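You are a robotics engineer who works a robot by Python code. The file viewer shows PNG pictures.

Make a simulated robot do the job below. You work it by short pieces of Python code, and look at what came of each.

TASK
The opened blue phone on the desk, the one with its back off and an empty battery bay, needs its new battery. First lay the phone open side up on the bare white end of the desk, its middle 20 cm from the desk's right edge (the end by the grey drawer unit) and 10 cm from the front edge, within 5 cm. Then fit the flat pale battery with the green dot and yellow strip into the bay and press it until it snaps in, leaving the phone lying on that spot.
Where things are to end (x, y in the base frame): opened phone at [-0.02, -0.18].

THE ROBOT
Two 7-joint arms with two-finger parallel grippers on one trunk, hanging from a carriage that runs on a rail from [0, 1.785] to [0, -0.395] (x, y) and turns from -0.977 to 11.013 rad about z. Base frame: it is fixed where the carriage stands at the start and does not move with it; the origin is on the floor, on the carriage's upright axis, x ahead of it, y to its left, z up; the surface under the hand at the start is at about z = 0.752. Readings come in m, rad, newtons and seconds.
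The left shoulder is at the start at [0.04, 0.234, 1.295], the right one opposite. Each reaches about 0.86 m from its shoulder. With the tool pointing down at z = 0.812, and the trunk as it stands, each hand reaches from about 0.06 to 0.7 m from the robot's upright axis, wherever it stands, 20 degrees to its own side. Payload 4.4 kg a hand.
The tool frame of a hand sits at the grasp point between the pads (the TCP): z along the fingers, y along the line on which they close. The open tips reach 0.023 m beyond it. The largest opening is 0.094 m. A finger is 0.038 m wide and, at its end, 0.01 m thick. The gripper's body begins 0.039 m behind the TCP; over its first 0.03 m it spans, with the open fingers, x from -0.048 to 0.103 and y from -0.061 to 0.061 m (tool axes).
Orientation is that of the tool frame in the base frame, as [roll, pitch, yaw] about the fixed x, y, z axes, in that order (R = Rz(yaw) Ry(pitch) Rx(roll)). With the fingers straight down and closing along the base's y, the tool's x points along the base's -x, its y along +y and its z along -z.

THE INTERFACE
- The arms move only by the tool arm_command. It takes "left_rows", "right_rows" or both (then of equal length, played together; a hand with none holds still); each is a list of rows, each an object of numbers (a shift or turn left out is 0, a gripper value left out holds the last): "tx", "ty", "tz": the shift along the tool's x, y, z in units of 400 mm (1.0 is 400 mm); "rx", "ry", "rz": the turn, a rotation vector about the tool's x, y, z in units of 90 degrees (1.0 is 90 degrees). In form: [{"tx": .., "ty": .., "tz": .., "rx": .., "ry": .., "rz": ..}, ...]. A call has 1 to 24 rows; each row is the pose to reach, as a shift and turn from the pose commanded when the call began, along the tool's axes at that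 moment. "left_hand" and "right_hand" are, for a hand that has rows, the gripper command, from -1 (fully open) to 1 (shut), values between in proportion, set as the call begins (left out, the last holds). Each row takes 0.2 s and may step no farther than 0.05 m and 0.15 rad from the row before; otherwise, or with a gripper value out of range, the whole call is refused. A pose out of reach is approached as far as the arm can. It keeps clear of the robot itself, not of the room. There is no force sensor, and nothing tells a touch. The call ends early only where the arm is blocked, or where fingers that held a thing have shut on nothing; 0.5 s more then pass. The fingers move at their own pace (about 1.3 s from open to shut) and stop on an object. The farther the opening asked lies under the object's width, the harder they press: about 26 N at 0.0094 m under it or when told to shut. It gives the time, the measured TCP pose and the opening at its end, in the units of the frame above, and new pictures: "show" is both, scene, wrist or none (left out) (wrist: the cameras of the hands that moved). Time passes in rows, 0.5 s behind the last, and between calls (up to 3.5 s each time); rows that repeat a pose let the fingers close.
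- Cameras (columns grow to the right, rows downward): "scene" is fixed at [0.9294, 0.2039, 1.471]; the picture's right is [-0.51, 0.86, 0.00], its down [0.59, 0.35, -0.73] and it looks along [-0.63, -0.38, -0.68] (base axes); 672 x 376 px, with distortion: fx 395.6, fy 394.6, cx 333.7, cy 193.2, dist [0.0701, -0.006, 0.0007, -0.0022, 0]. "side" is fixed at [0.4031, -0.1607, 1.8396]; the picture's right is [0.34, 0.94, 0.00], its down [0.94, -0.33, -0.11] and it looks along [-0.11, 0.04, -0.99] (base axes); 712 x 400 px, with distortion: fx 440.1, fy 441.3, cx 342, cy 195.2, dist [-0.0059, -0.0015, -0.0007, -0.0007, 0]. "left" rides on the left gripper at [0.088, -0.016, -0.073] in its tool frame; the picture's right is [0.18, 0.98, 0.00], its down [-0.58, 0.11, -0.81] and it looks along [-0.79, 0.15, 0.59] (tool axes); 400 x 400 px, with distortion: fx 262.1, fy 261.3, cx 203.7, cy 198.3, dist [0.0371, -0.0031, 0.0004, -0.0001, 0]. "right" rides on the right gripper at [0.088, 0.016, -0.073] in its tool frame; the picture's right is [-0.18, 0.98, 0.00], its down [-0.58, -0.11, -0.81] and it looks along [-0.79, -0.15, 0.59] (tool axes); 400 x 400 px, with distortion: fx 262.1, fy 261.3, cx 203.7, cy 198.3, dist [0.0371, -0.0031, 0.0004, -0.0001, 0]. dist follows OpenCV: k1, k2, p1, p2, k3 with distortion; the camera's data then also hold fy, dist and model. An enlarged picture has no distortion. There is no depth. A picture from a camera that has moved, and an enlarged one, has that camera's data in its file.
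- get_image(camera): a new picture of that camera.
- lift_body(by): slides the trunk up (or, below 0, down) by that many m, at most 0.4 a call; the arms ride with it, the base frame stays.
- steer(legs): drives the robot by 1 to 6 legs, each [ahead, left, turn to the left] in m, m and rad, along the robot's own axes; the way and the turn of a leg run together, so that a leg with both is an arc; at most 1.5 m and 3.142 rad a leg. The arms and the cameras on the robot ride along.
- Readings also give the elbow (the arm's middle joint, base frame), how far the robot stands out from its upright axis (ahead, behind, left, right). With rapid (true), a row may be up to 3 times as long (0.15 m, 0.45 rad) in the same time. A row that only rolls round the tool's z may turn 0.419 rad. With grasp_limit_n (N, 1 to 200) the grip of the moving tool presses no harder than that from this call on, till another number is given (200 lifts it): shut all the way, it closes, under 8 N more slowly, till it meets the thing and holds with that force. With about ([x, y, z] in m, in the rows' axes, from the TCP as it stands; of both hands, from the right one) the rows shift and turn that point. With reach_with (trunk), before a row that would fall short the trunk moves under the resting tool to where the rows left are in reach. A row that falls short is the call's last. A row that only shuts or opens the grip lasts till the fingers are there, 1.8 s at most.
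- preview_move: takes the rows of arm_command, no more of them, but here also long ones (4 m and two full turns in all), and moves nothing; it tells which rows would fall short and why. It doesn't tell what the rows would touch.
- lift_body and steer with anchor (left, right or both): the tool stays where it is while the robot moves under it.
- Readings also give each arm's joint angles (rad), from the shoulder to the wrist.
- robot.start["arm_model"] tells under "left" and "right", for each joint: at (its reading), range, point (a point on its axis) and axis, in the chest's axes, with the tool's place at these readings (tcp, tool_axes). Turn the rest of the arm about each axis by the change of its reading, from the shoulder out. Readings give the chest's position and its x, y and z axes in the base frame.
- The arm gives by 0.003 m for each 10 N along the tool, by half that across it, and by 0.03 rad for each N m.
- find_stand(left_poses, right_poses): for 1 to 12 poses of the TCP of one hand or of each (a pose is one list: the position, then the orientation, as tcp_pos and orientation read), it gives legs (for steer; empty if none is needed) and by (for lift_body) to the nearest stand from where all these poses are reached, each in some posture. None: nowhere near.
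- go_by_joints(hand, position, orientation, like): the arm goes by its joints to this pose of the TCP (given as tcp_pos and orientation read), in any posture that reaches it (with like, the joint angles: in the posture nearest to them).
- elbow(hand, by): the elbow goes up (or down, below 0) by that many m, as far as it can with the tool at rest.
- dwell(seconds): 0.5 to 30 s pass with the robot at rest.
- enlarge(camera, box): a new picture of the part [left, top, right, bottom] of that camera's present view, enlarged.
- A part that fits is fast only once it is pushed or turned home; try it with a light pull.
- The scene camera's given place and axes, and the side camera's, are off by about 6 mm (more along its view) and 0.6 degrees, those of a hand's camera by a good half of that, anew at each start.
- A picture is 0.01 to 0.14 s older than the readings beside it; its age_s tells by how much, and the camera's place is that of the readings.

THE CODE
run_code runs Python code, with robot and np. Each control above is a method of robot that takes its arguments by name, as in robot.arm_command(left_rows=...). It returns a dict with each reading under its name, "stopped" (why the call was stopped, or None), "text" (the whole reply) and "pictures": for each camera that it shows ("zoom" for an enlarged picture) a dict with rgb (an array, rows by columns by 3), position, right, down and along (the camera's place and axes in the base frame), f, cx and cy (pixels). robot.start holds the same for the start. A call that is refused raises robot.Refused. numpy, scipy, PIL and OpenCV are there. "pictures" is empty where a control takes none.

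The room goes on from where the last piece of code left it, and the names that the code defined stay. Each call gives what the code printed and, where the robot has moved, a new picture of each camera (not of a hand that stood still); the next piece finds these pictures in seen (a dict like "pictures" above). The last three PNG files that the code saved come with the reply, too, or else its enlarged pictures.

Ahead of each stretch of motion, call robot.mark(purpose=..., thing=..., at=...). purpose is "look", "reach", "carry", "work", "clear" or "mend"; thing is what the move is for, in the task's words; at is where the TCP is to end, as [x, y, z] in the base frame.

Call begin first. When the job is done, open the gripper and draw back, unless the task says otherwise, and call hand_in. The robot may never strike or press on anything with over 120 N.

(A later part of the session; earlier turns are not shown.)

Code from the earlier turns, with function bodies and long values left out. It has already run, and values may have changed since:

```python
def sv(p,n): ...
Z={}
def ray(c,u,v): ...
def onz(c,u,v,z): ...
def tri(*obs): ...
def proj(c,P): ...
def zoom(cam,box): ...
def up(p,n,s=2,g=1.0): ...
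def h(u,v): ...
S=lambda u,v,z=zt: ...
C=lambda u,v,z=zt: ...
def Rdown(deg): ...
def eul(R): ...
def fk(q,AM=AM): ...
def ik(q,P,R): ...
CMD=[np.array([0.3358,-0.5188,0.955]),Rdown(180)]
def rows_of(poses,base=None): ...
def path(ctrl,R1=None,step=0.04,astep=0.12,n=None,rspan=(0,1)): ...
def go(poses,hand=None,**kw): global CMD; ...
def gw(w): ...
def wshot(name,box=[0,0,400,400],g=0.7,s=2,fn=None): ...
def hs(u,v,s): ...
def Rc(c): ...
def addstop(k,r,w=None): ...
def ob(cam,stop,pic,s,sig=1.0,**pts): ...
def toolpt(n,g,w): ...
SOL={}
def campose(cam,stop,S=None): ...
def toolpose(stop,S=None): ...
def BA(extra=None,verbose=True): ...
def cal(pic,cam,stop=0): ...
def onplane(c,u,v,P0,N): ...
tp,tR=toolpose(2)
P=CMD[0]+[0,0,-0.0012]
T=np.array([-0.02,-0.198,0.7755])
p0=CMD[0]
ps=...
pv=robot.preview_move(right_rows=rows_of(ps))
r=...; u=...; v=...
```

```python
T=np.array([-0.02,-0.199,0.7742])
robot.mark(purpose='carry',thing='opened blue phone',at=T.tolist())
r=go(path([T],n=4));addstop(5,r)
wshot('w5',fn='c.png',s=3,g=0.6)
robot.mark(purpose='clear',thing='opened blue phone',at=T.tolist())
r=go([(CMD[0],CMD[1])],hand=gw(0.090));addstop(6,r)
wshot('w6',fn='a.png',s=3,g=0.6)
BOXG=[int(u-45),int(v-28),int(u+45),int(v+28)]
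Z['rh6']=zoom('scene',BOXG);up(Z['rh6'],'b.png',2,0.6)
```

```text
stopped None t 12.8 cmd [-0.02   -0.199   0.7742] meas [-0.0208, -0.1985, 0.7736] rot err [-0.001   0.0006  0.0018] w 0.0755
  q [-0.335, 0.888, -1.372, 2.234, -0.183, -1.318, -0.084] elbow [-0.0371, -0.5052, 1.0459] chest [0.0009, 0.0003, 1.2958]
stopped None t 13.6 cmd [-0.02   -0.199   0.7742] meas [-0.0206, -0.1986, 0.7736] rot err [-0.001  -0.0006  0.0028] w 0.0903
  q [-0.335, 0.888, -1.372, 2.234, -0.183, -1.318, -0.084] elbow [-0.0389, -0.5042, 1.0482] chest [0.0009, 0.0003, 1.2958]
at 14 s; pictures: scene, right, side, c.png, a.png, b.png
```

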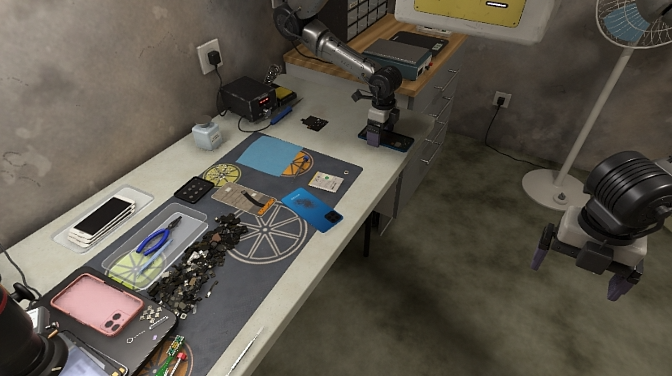

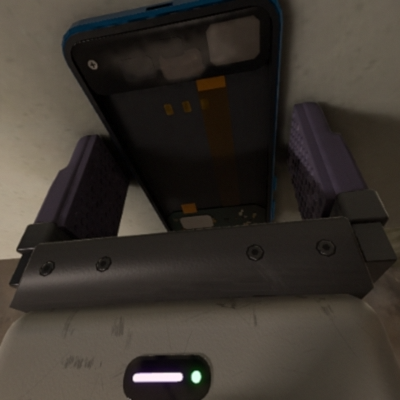

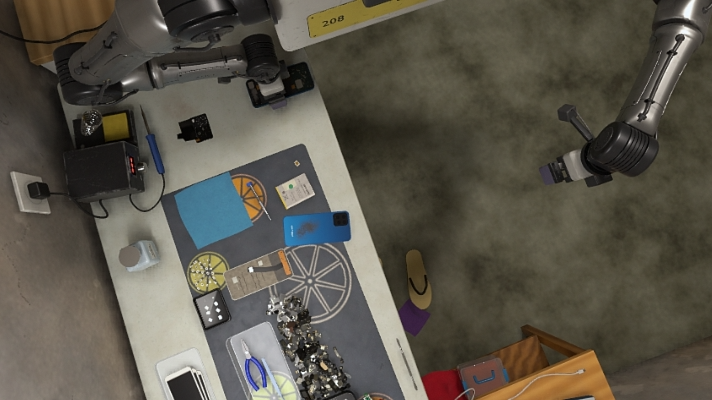

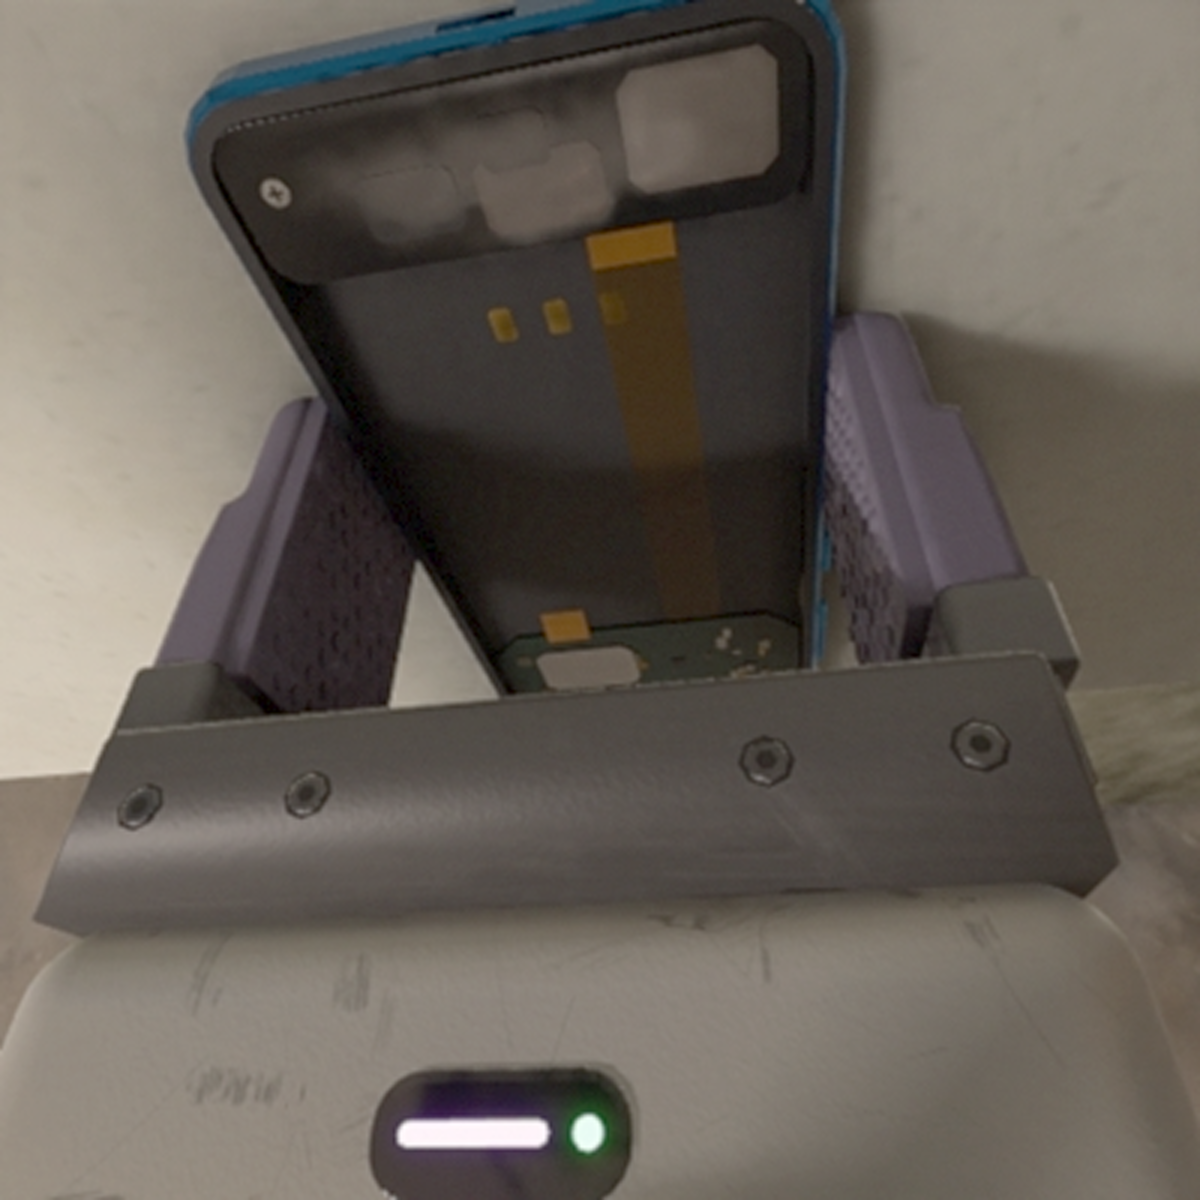

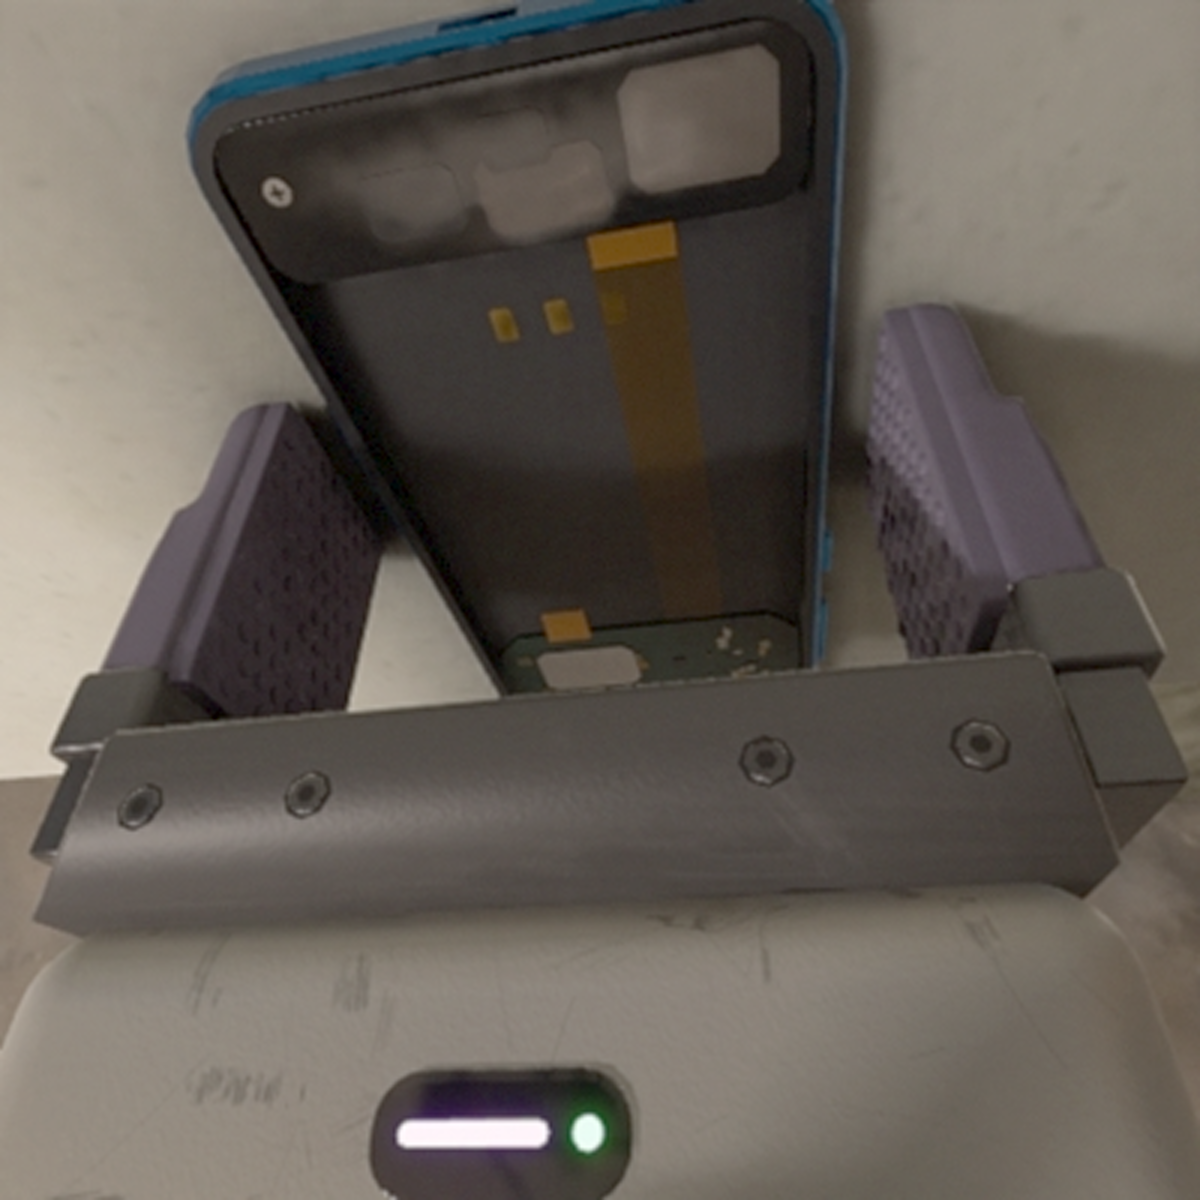

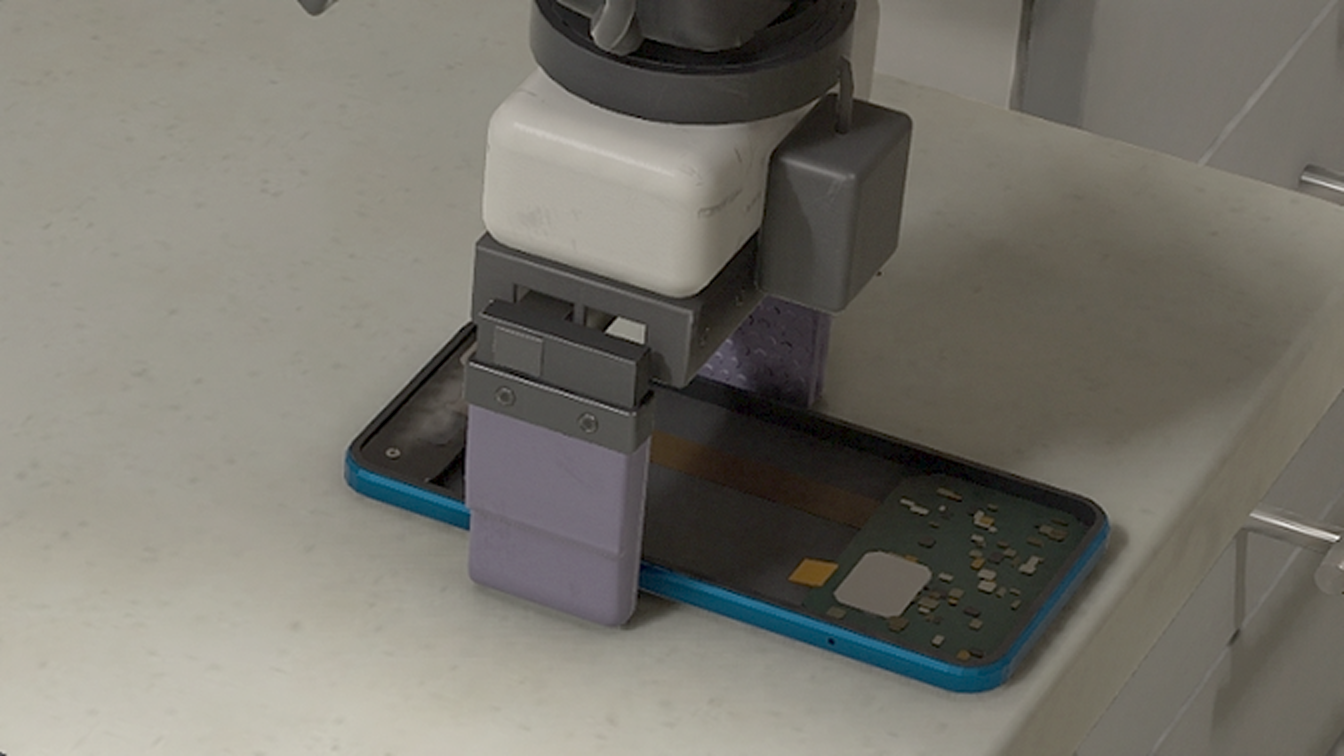

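```python
cs,cc=cal('side_bat','side'),cal('scene_bat','scene')
BC=[]
for a,b in [((217,183),(270,107)),((381,102),(514,175)),((443,224),(436,307)),((280,309),(177,236))]:
    x,e=tri((cs,*a),(cc,*b));BC.append(x);print(x,e)
BC=np.array(BC);B=BC.mean(0);d=BC[1]-BC[0]+BC[2]-BC[3];byaw=np.degrees(np.arctan2(d[1],d[0]));print(B,byaw)
p0=CMD[0]
ps=path([[p0[0],p0[1],0.825],[0.11,-0.215,0.845],[B[0],B[1],0.84],[B[0],B[1],0.815]],Rdown(byaw+180),n=14,rspan=(0.15,0.9))
print([p[0] for p in ps[:4]])
ps=path([[p0[0],p0[1],0.795],[p0[0],p0[1],0.835],[0.11,-0.215,0.845],[B[0],B[1],0.84],[B[0],B[1],0.815]],Rdown(byaw+180),n=14,rspan=(0.15,0.9))
robot.mark(purpose='reach',thing='flat pale battery',at=[float(B[0]),float(B[1]),0.776])
r=go(ps);addstop(7,r)
wshot('w7',fn='a.png',s=3,g=0.8)
Z['ph7']=zoom('scene',BOXG);up(Z['ph7'],'b.png',2,0.5)
Z['sp7']=zoom('side',[240,60,324,108]);up(Z['sp7'],'c.png',2,0.5)
```

```text
[ 0.2255 -0.2725  0.7562] [0.0004, 0.0004]
[ 0.2155 -0.1945  0.7568] [0.0001, 0.0001]
[ 0.2745 -0.186   0.7558] [0.0002, 0.0002]
[ 0.2864 -0.2644  0.7557] [0.0, 0.0]
[ 0.2505 -0.2293  0.7561] 97.96551928666788
[array([-0.0198, -0.199 ,  0.7796]), array([-0.0169, -0.1994,  0.7944]), array([-0.0033, -0.2011,  0.8152]), array([ 0.0209, -0.204 ,  0.8291])]
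stopped None t 16.8 cmd [ 0.2505 -0.2293  0.815 ] meas [0.2498, -0.2295, 0.8145] rot err [-0.0039 -0.0011 -0.0022] w 0.0903
  q [0.201, 0.906, -1.103, 2.18, 0.557, -1.429, -0.56] elbow [0.103, -0.5143, 1.0494] chest [0.0009, 0.0003, 1.2959]
at 17 s; pictures: scene, right, side, a.png, b.png, c.png
```

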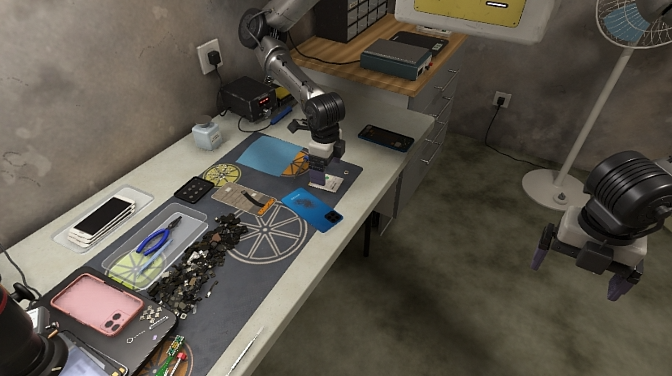

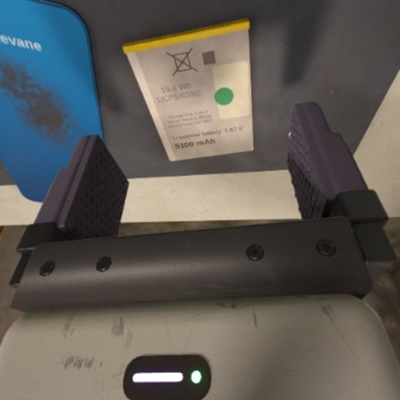

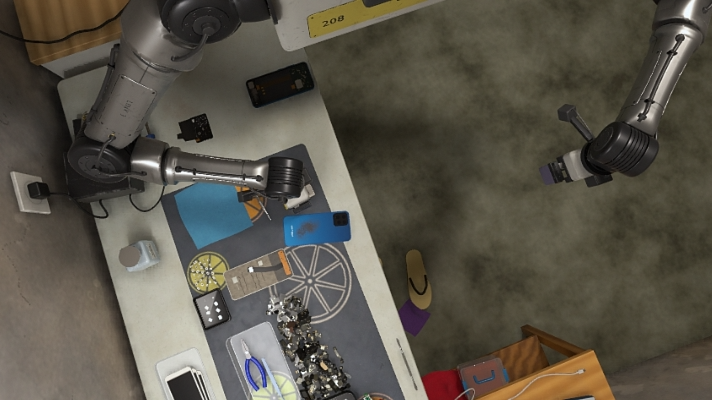

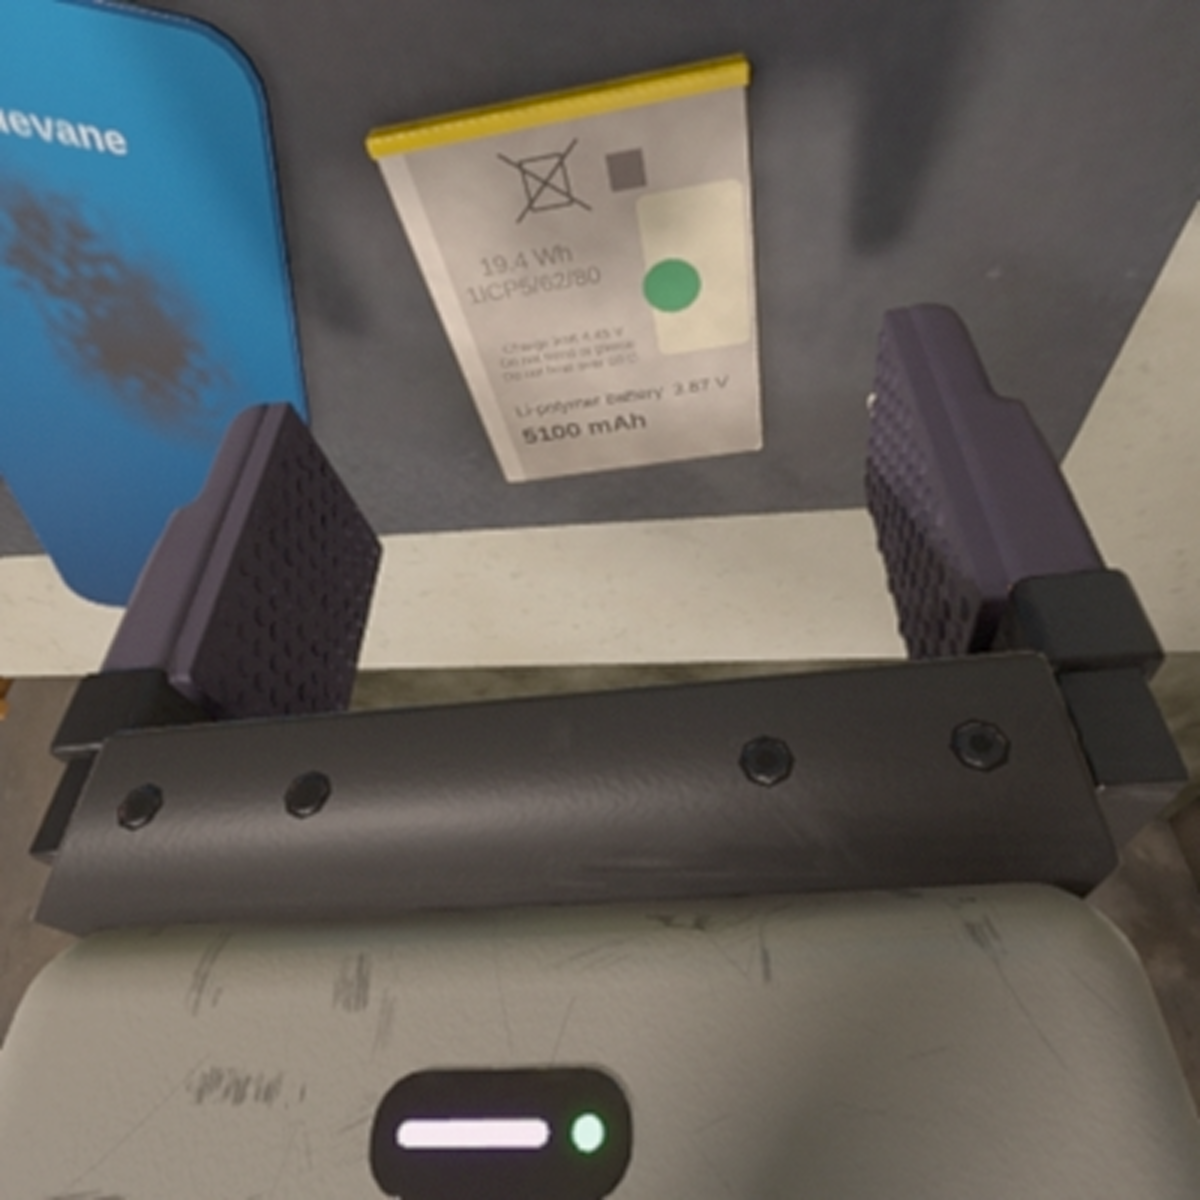

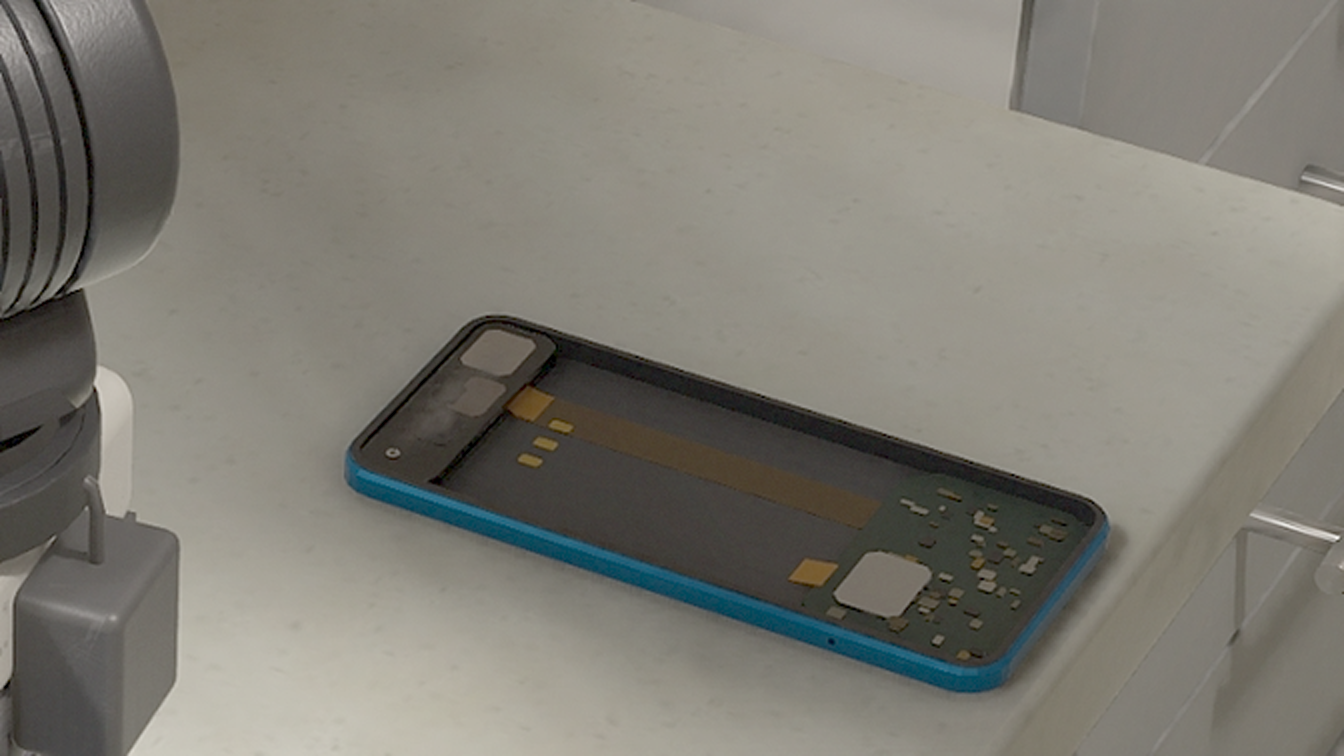

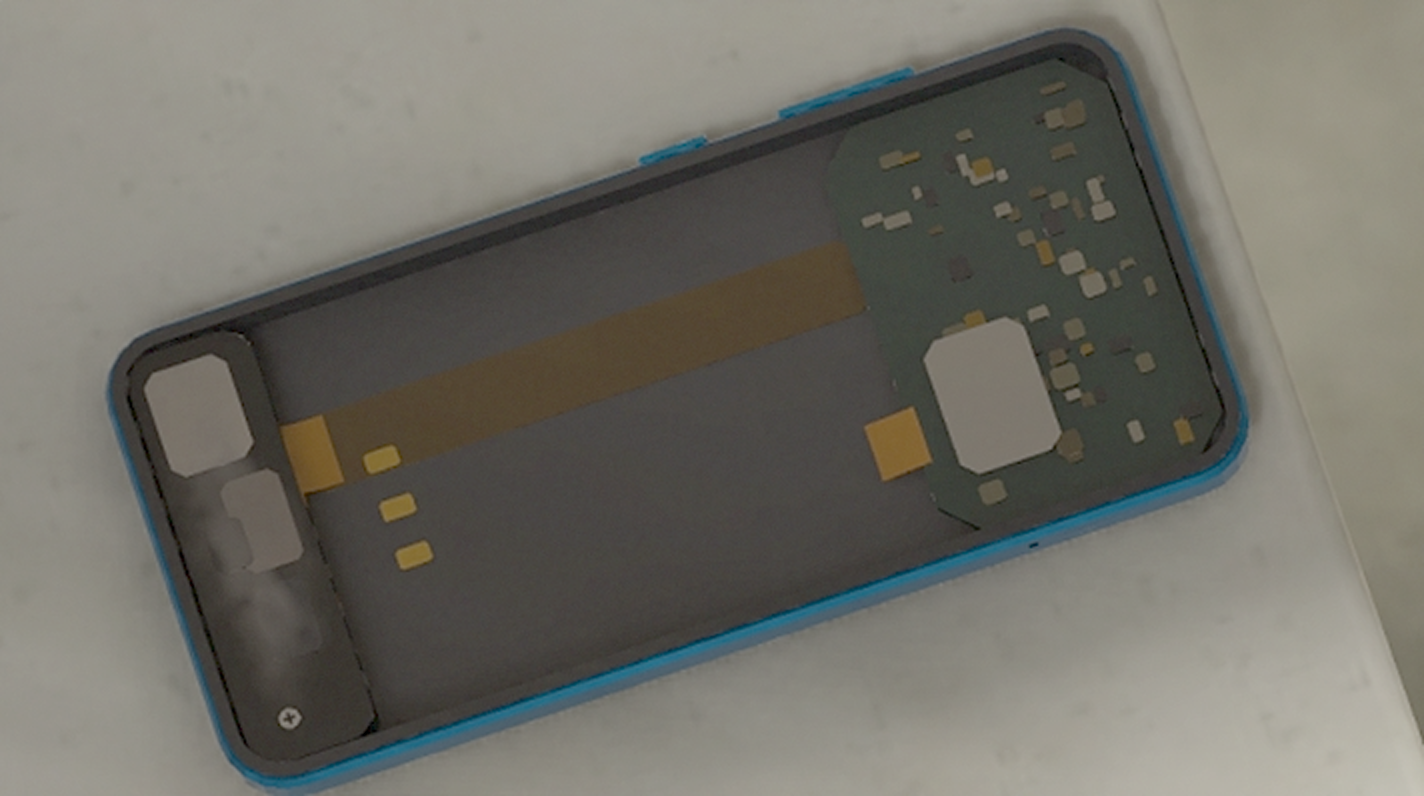

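```python
ob('right',7,'w7',3,0.5,dot=(672,285),sq=(626,170),xx=(545,182),bc2=(762,449),bc3=(508,483))
ob('side',0,'side_bat',1,1,sq=(262,212),xx=(275,241),bc2=(381,102),bc3=(443,224))
ob('scene',0,'scene_bat',1,1,sq=(274,158),xx=(252,187),bc2=(514,175),bc3=(436,307))
ob('right',6,'w6',3,0.5,Ng2=(559,316),Ng3=(505,325),Norg=(567,626),Nscrew=(277,192),No1=(678,256),No2=(595,270),Nchip=(590,667))
ob('scene',7,'ph7',2,1,Ng2=(546,443),Ng3=(530,461),Norg=(813,573),Nscrew=(393,453),No1=(555,396),No2=(533,421),Nchip=(883,584))
ob('side',7,'sp7',2,1,Ng2=(398,507),Ng3=(414,555),Norg=(898,444),Nscrew=(289,718),No1=(322,415),No2=(345,482),Nchip=(993,395))
BA()
c=cal('w7','right',7);zb=np.mean([SOL[k][2] for k in('dot','sq','xx','bc2','bc3')])
Q=[onz(c,*hs(u,v,3),zb) for u,v in((377,161),(745,86),(762,449),(508,483))]
print(zb,Q,[np.degrees(np.arctan2(*(b-a)[1::-1])) for a,b in((Q[0],Q[3]),(Q[1],Q[2]))],np.linalg.norm(Q[0]-Q[1]),np.linalg.norm(Q[2]-Q[3]))
print('blue cover edge',[onz(c,*hs(u,v,3),0.754) for u,v in((268,110),(308,400))])
wshot('w7z',[115,10,255,70],fn='a.png',s=3,g=0.8)
up(Z['scene_bat'],'b.png',2,0.6)
```

```text
scene [-0.0002  0.0041  0.0049 -0.0006 -0.0021  0.002 ] +- [0.0015 0.002  0.0016]
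side [ 0.0009  0.0049  0.0036 -0.0052 -0.0019 -0.0081] +- [0.0033 0.0034 0.0013]
right [ 0.0055  0.0052 -0.0052 -0.      0.0025 -0.0052] +- [0.0004 0.0002 0.0007]
g [-0.0002  0.0008 -0.0001  0.0041  0.0034  0.0036 -0.001 ] +- [0.0002 0.0002 0.0005]
('T', 0) [-0.0008  0.0005  0.0002  0.0002 -0.     -0.0001] +- [0.0006 0.0006 0.0005]
('T', 1) [ 0.0002 -0.0005  0.0009  0.0003 -0.0002  0.0003] +- [0.0004 0.0004 0.0005]
('T', 2) [ 0.0003  0.0004 -0.0005 -0.0001  0.0001  0.0002] +- [0.0004 0.0004 0.0005]
('T', 3) [ 0. -0.  0.  0.  0. -0.] +- [0.0006 0.0006 0.0006]
('T', 4) [ 0. -0.  0.  0.  0.  0.] +- [0.0006 0.0006 0.0006]
('T', 5) [-0.  0. -0.  0.  0. -0.] +- [0.0006 0.0006 0.0006]
('T', 6) [ 0.0001 -0.0002  0.      0.0001 -0.      0.0002] +- [0.0005 0.0005 0.0005]
('T', 7) [-0.     -0.0001 -0.0001 -0.     -0.      0.    ] +- [0.0004 0.0004 0.0005]
Nchip [-0.0066 -0.1342  0.7544] +- [0.0006 0.0006 0.0009]
Ng2 [-0.0206 -0.2256  0.7522] +- [0.0006 0.0006 0.0009]
Ng3 [-0.0126 -0.2256  0.7522] +- [0.0006 0.0006 0.0009]
No1 [-0.0382 -0.232   0.7527] +- [0.0006 0.0006 0.001 ]
No2 [-0.027  -0.2319  0.7525] +- [0.0006 0.0006 0.001 ]
Norg [-0.0046 -0.1502  0.7531] +- [0.0006 0.0006 0.0009]
Nscrew [ 0.0073 -0.2511  0.7572] +- [0.0006 0.0006 0.0009]
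bc2 [ 0.2143 -0.1943  0.7559] +- [0.0005 0.0005 0.0008]
bc3 [ 0.274  -0.1855  0.7556] +- [0.0005 0.0005 0.0008]
chip [ 0.636  -0.0999  0.7548] +- [0.0005 0.0005 0.0008]
dot [ 0.2354 -0.2369  0.7559] +- [0.0005 0.0005 0.0008]
g1 [ 0.5919 -0.183   0.7554] +- [0.0004 0.0005 0.0008]
g2 [ 0.5997 -0.185   0.7553] +- [0.0004 0.0005 0.0008]
g3 [ 0.6074 -0.187   0.7554] +- [0.0005 0.0005 0.0008]
o1 [ 0.5811 -0.1868  0.7558] +- [0.0004 0.0005 0.0008]
o2 [ 0.5919 -0.1896  0.756 ] +- [0.0004 0.0005 0.0008]
o3 [ 0.6284 -0.1186  0.7532] +- [0.0005 0.0005 0.0008]
o4 [ 0.6373 -0.1212  0.7536] +- [0.0005 0.0005 0.0008]
org [ 0.6339 -0.116   0.7542] +- [0.0005 0.0005 0.0008]
screw [ 0.6203 -0.2165  0.7615] +- [0.0005 0.0005 0.0008]
sim [ 0.1846 -0.2042  0.7521] +- [0.0007 0.0006 0.001 ]
spot [ 0.6937 -0.2153  0.7517] +- [0.0006 0.0006 0.0009]
sq [ 0.2434 -0.2583  0.7558] +- [0.0005 0.0005 0.0008]
xx [ 0.2572 -0.2569  0.7556] +- [0.0004 0.0005 0.0008]
cost 26.590771535221307 n 278 [(('right', 0, 'Fmm'), array([ 0.3, -2.3]))]
0.7557468054420742 [array([ 0.2846, -0.2616,  0.7557]), array([ 0.2247, -0.2702,  0.7557]), array([ 0.2141, -0.1942,  0.7557]), array([ 0.2742, -0.1857,  0.7557])] [np.float64(97.81674268531337), np.float64(97.92312734218176)] 0.06055417903032752 0.06069619642164896
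blue cover edge [array([ 0.3004, -0.2694,  0.754 ]), array([ 0.3146, -0.2113,  0.754 ])]
at 17 s; pictures: a.png, b.png
```

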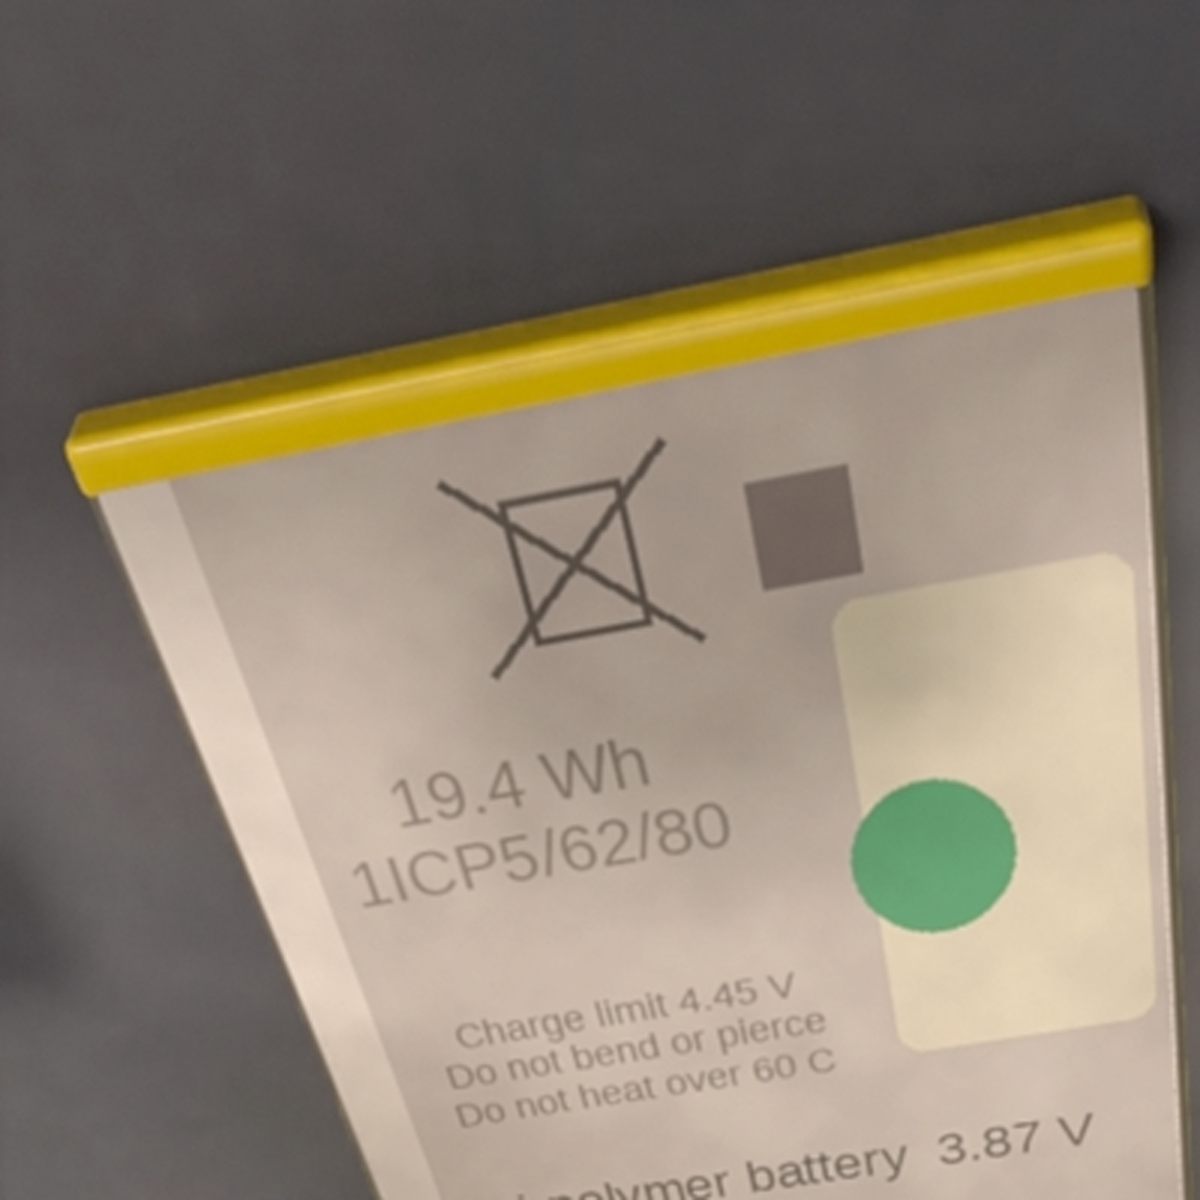

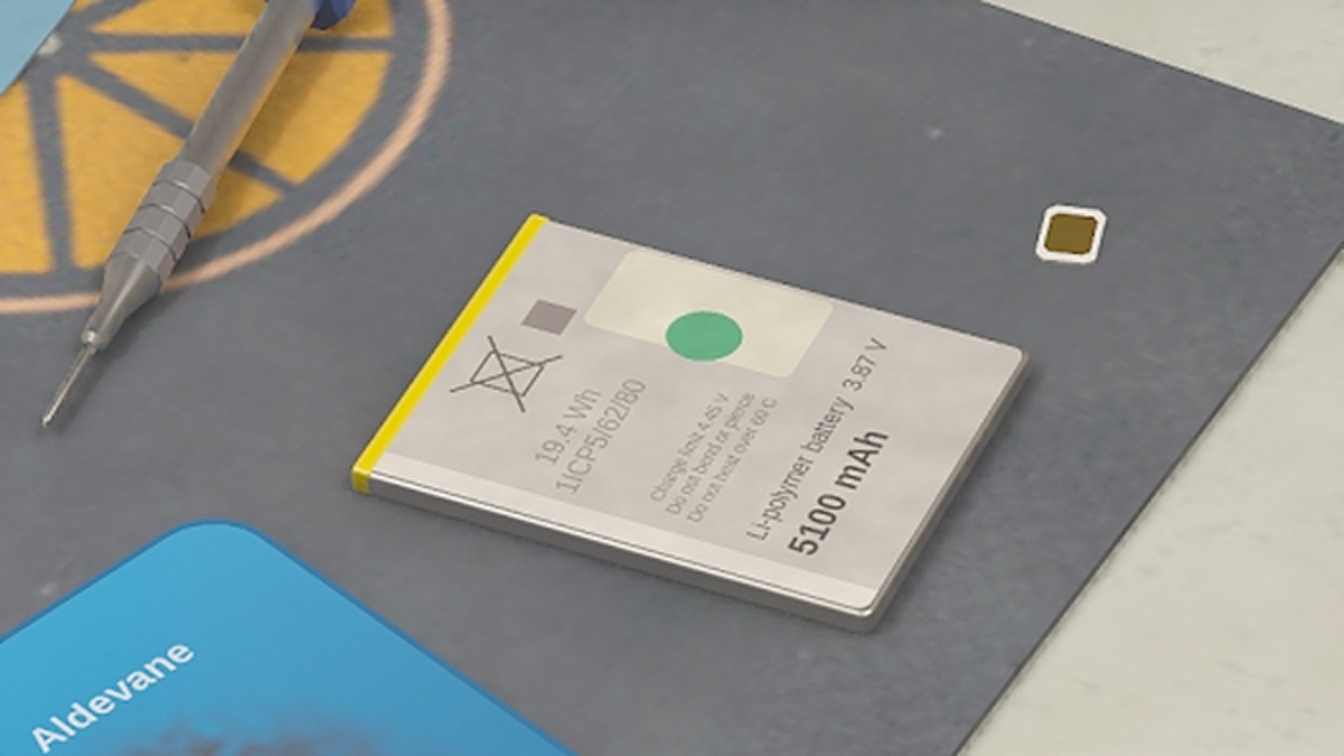

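```python
GB=np.array([0.2503,-0.2292,0.7762])
robot.mark(purpose='reach',thing='flat pale battery',at=GB.tolist())
r=go(path([GB],Rdown(97.9+180),n=6),hand=gw(0.075));addstop(8,r)
wshot('w8',fn='a.png',s=3,g=0.7)
Z['rh8']=zoom('scene',[290,150,360,200]);up(Z['rh8'],'b.png',2,0.6)
```

```text
stopped None t 18.3 cmd [ 0.2503 -0.2292  0.7762] meas [0.2498, -0.2279, 0.7755] rot err [-0.0039 -0.0011 -0.0011] w 0.0752
  q [0.178, 0.866, -1.126, 2.068, 0.517, -1.349, -0.586] elbow [0.0996, -0.5015, 1.0356] chest [0.0009, 0.0003, 1.2959]
at 18 s; pictures: scene, right, side, a.png, b.png
```

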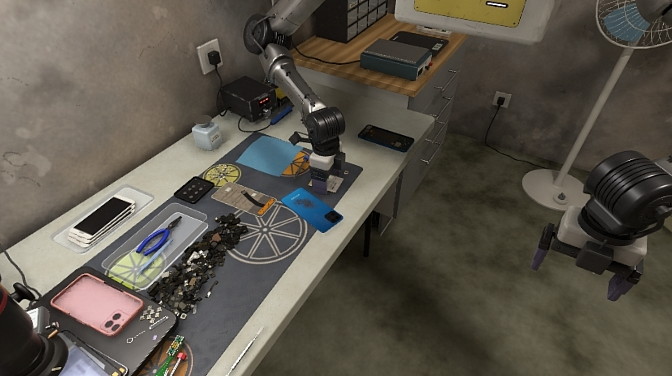

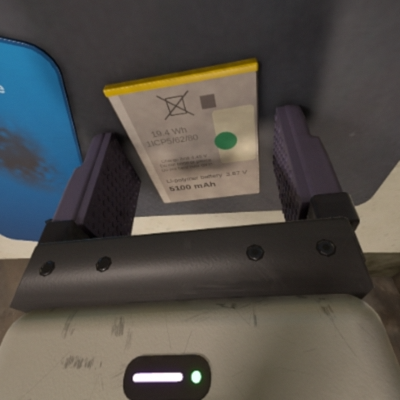

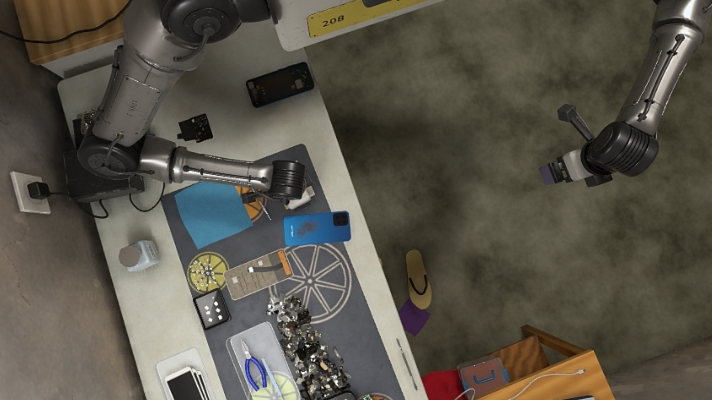

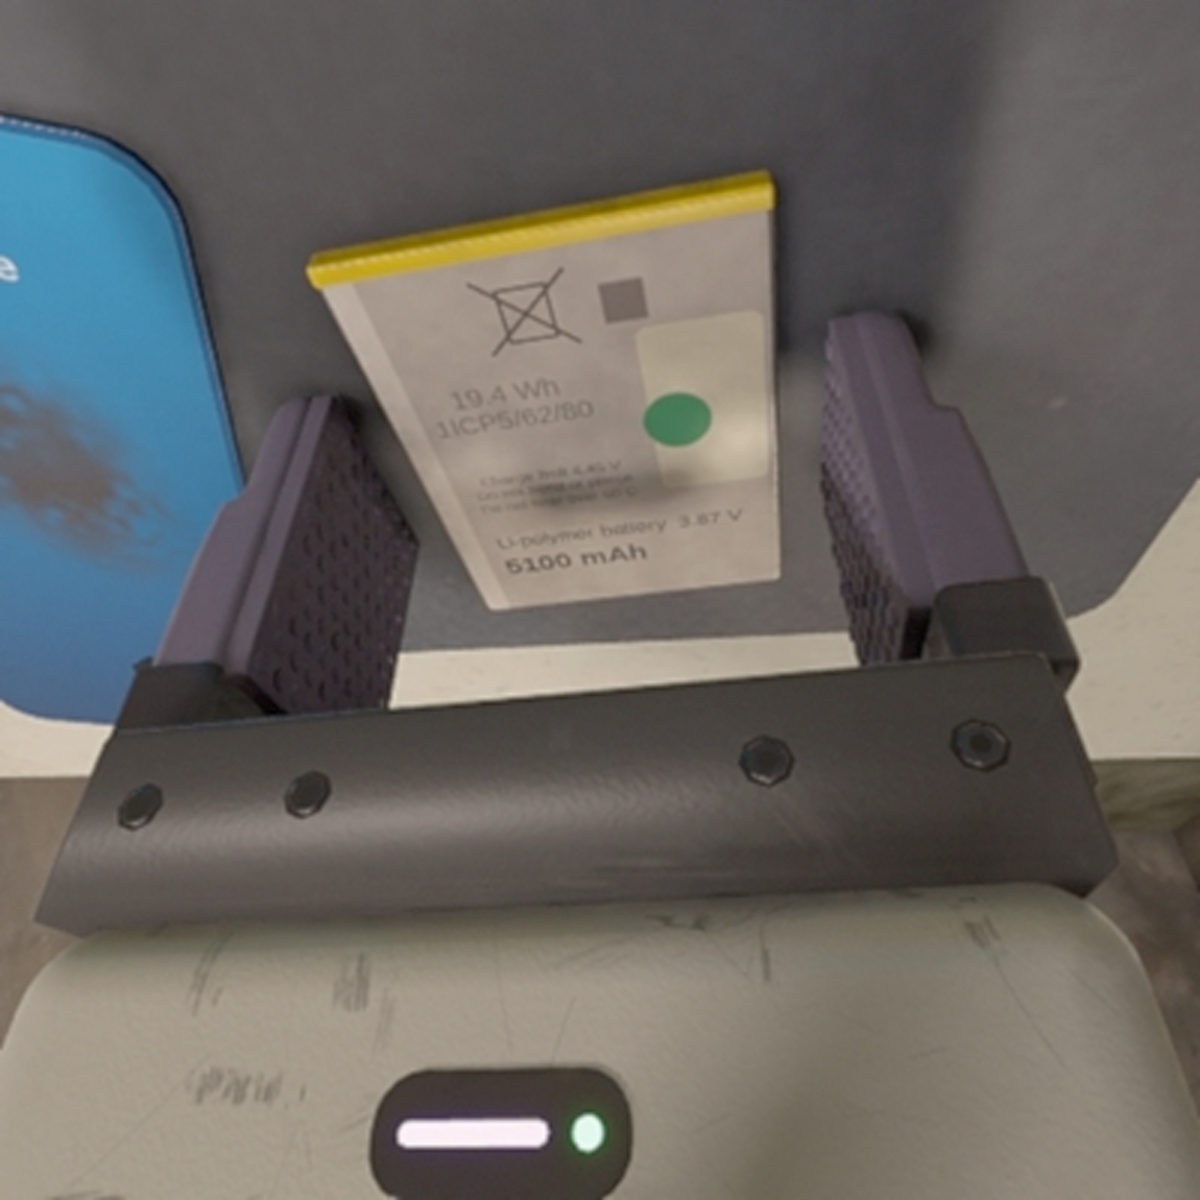

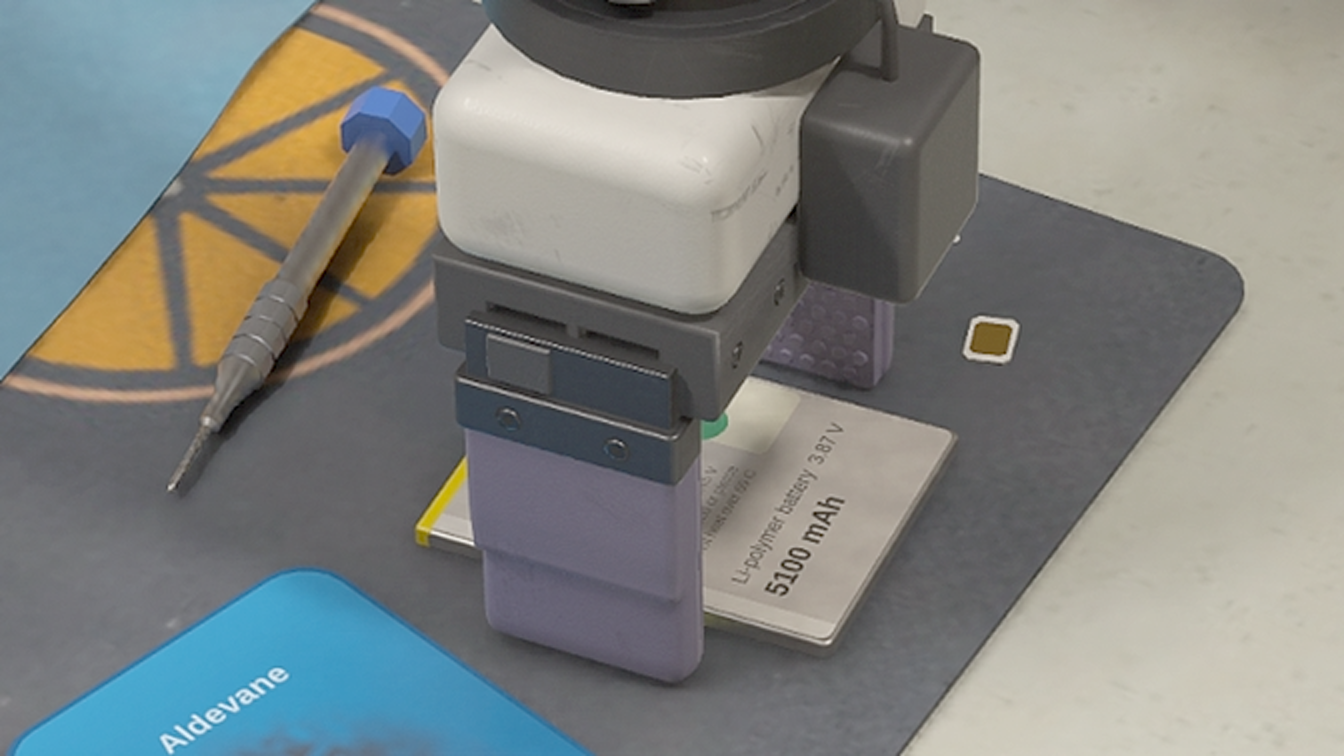

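```python
ob('right',8,'w8',3,0.5,dot=(678,419),sq=(624,301),xx=(526,314),bc2=(779,576),bc3=(491,611))
ob('scene',8,'rh8',2,1.5,Fmm=(702,658),Fmp=(873,388),Sm0=(738,353),Sm1=(779,292))
BA(verbose=False)
tp,tR=toolpose(8)
BT={k:tR.T@(SOL[k]-tp) for k in('dot','sq','xx','bc2','bc3')};print(BT,SOL['g'])
depth=0.023-np.mean([v[2] for v in BT.values()]);print('depth',depth)
if 0.0024<depth<0.0042:
    r=go([(CMD[0],CMD[1])],hand=1,grasp_limit_n=15);addstop(9,r)
    wshot('w9',fn='a.png',s=3,g=0.7)
    Z['rh9']=zoom('scene',[290,150,360,200]);up(Z['rh9'],'b.png',2,0.6)
```

```text
cost 32.09370298798548 n 302 [(('right', 0, 'Fmm'), array([ 0.3, -2.4]))]
{'dot': array([0.0063, 0.0148, 0.0197]), 'sq': array([0.0286, 0.0099, 0.0198]), 'xx': array([ 0.029 , -0.004 ,  0.0199]), 'bc2': array([-0.0387,  0.03  ,  0.0199]), 'bc3': array([-0.0394, -0.0304,  0.0199])} [-0.0002  0.0009 -0.0001  0.0042  0.0034  0.0036 -0.0012]
depth 0.003145756920932788
stopped None t 19.7 cmd [ 0.2503 -0.2292  0.7762] meas [0.2503, -0.2295, 0.7758] rot err [-0.0039 -0.0011 -0.0011] w 0.0609
  q [0.178, 0.867, -1.124, 2.066, 0.517, -1.347, -0.588] elbow [0.0999, -0.5021, 1.0365] chest [0.0009, 0.0003, 1.2959]
at 20 s; pictures: scene, right, side, a.png, b.png
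```

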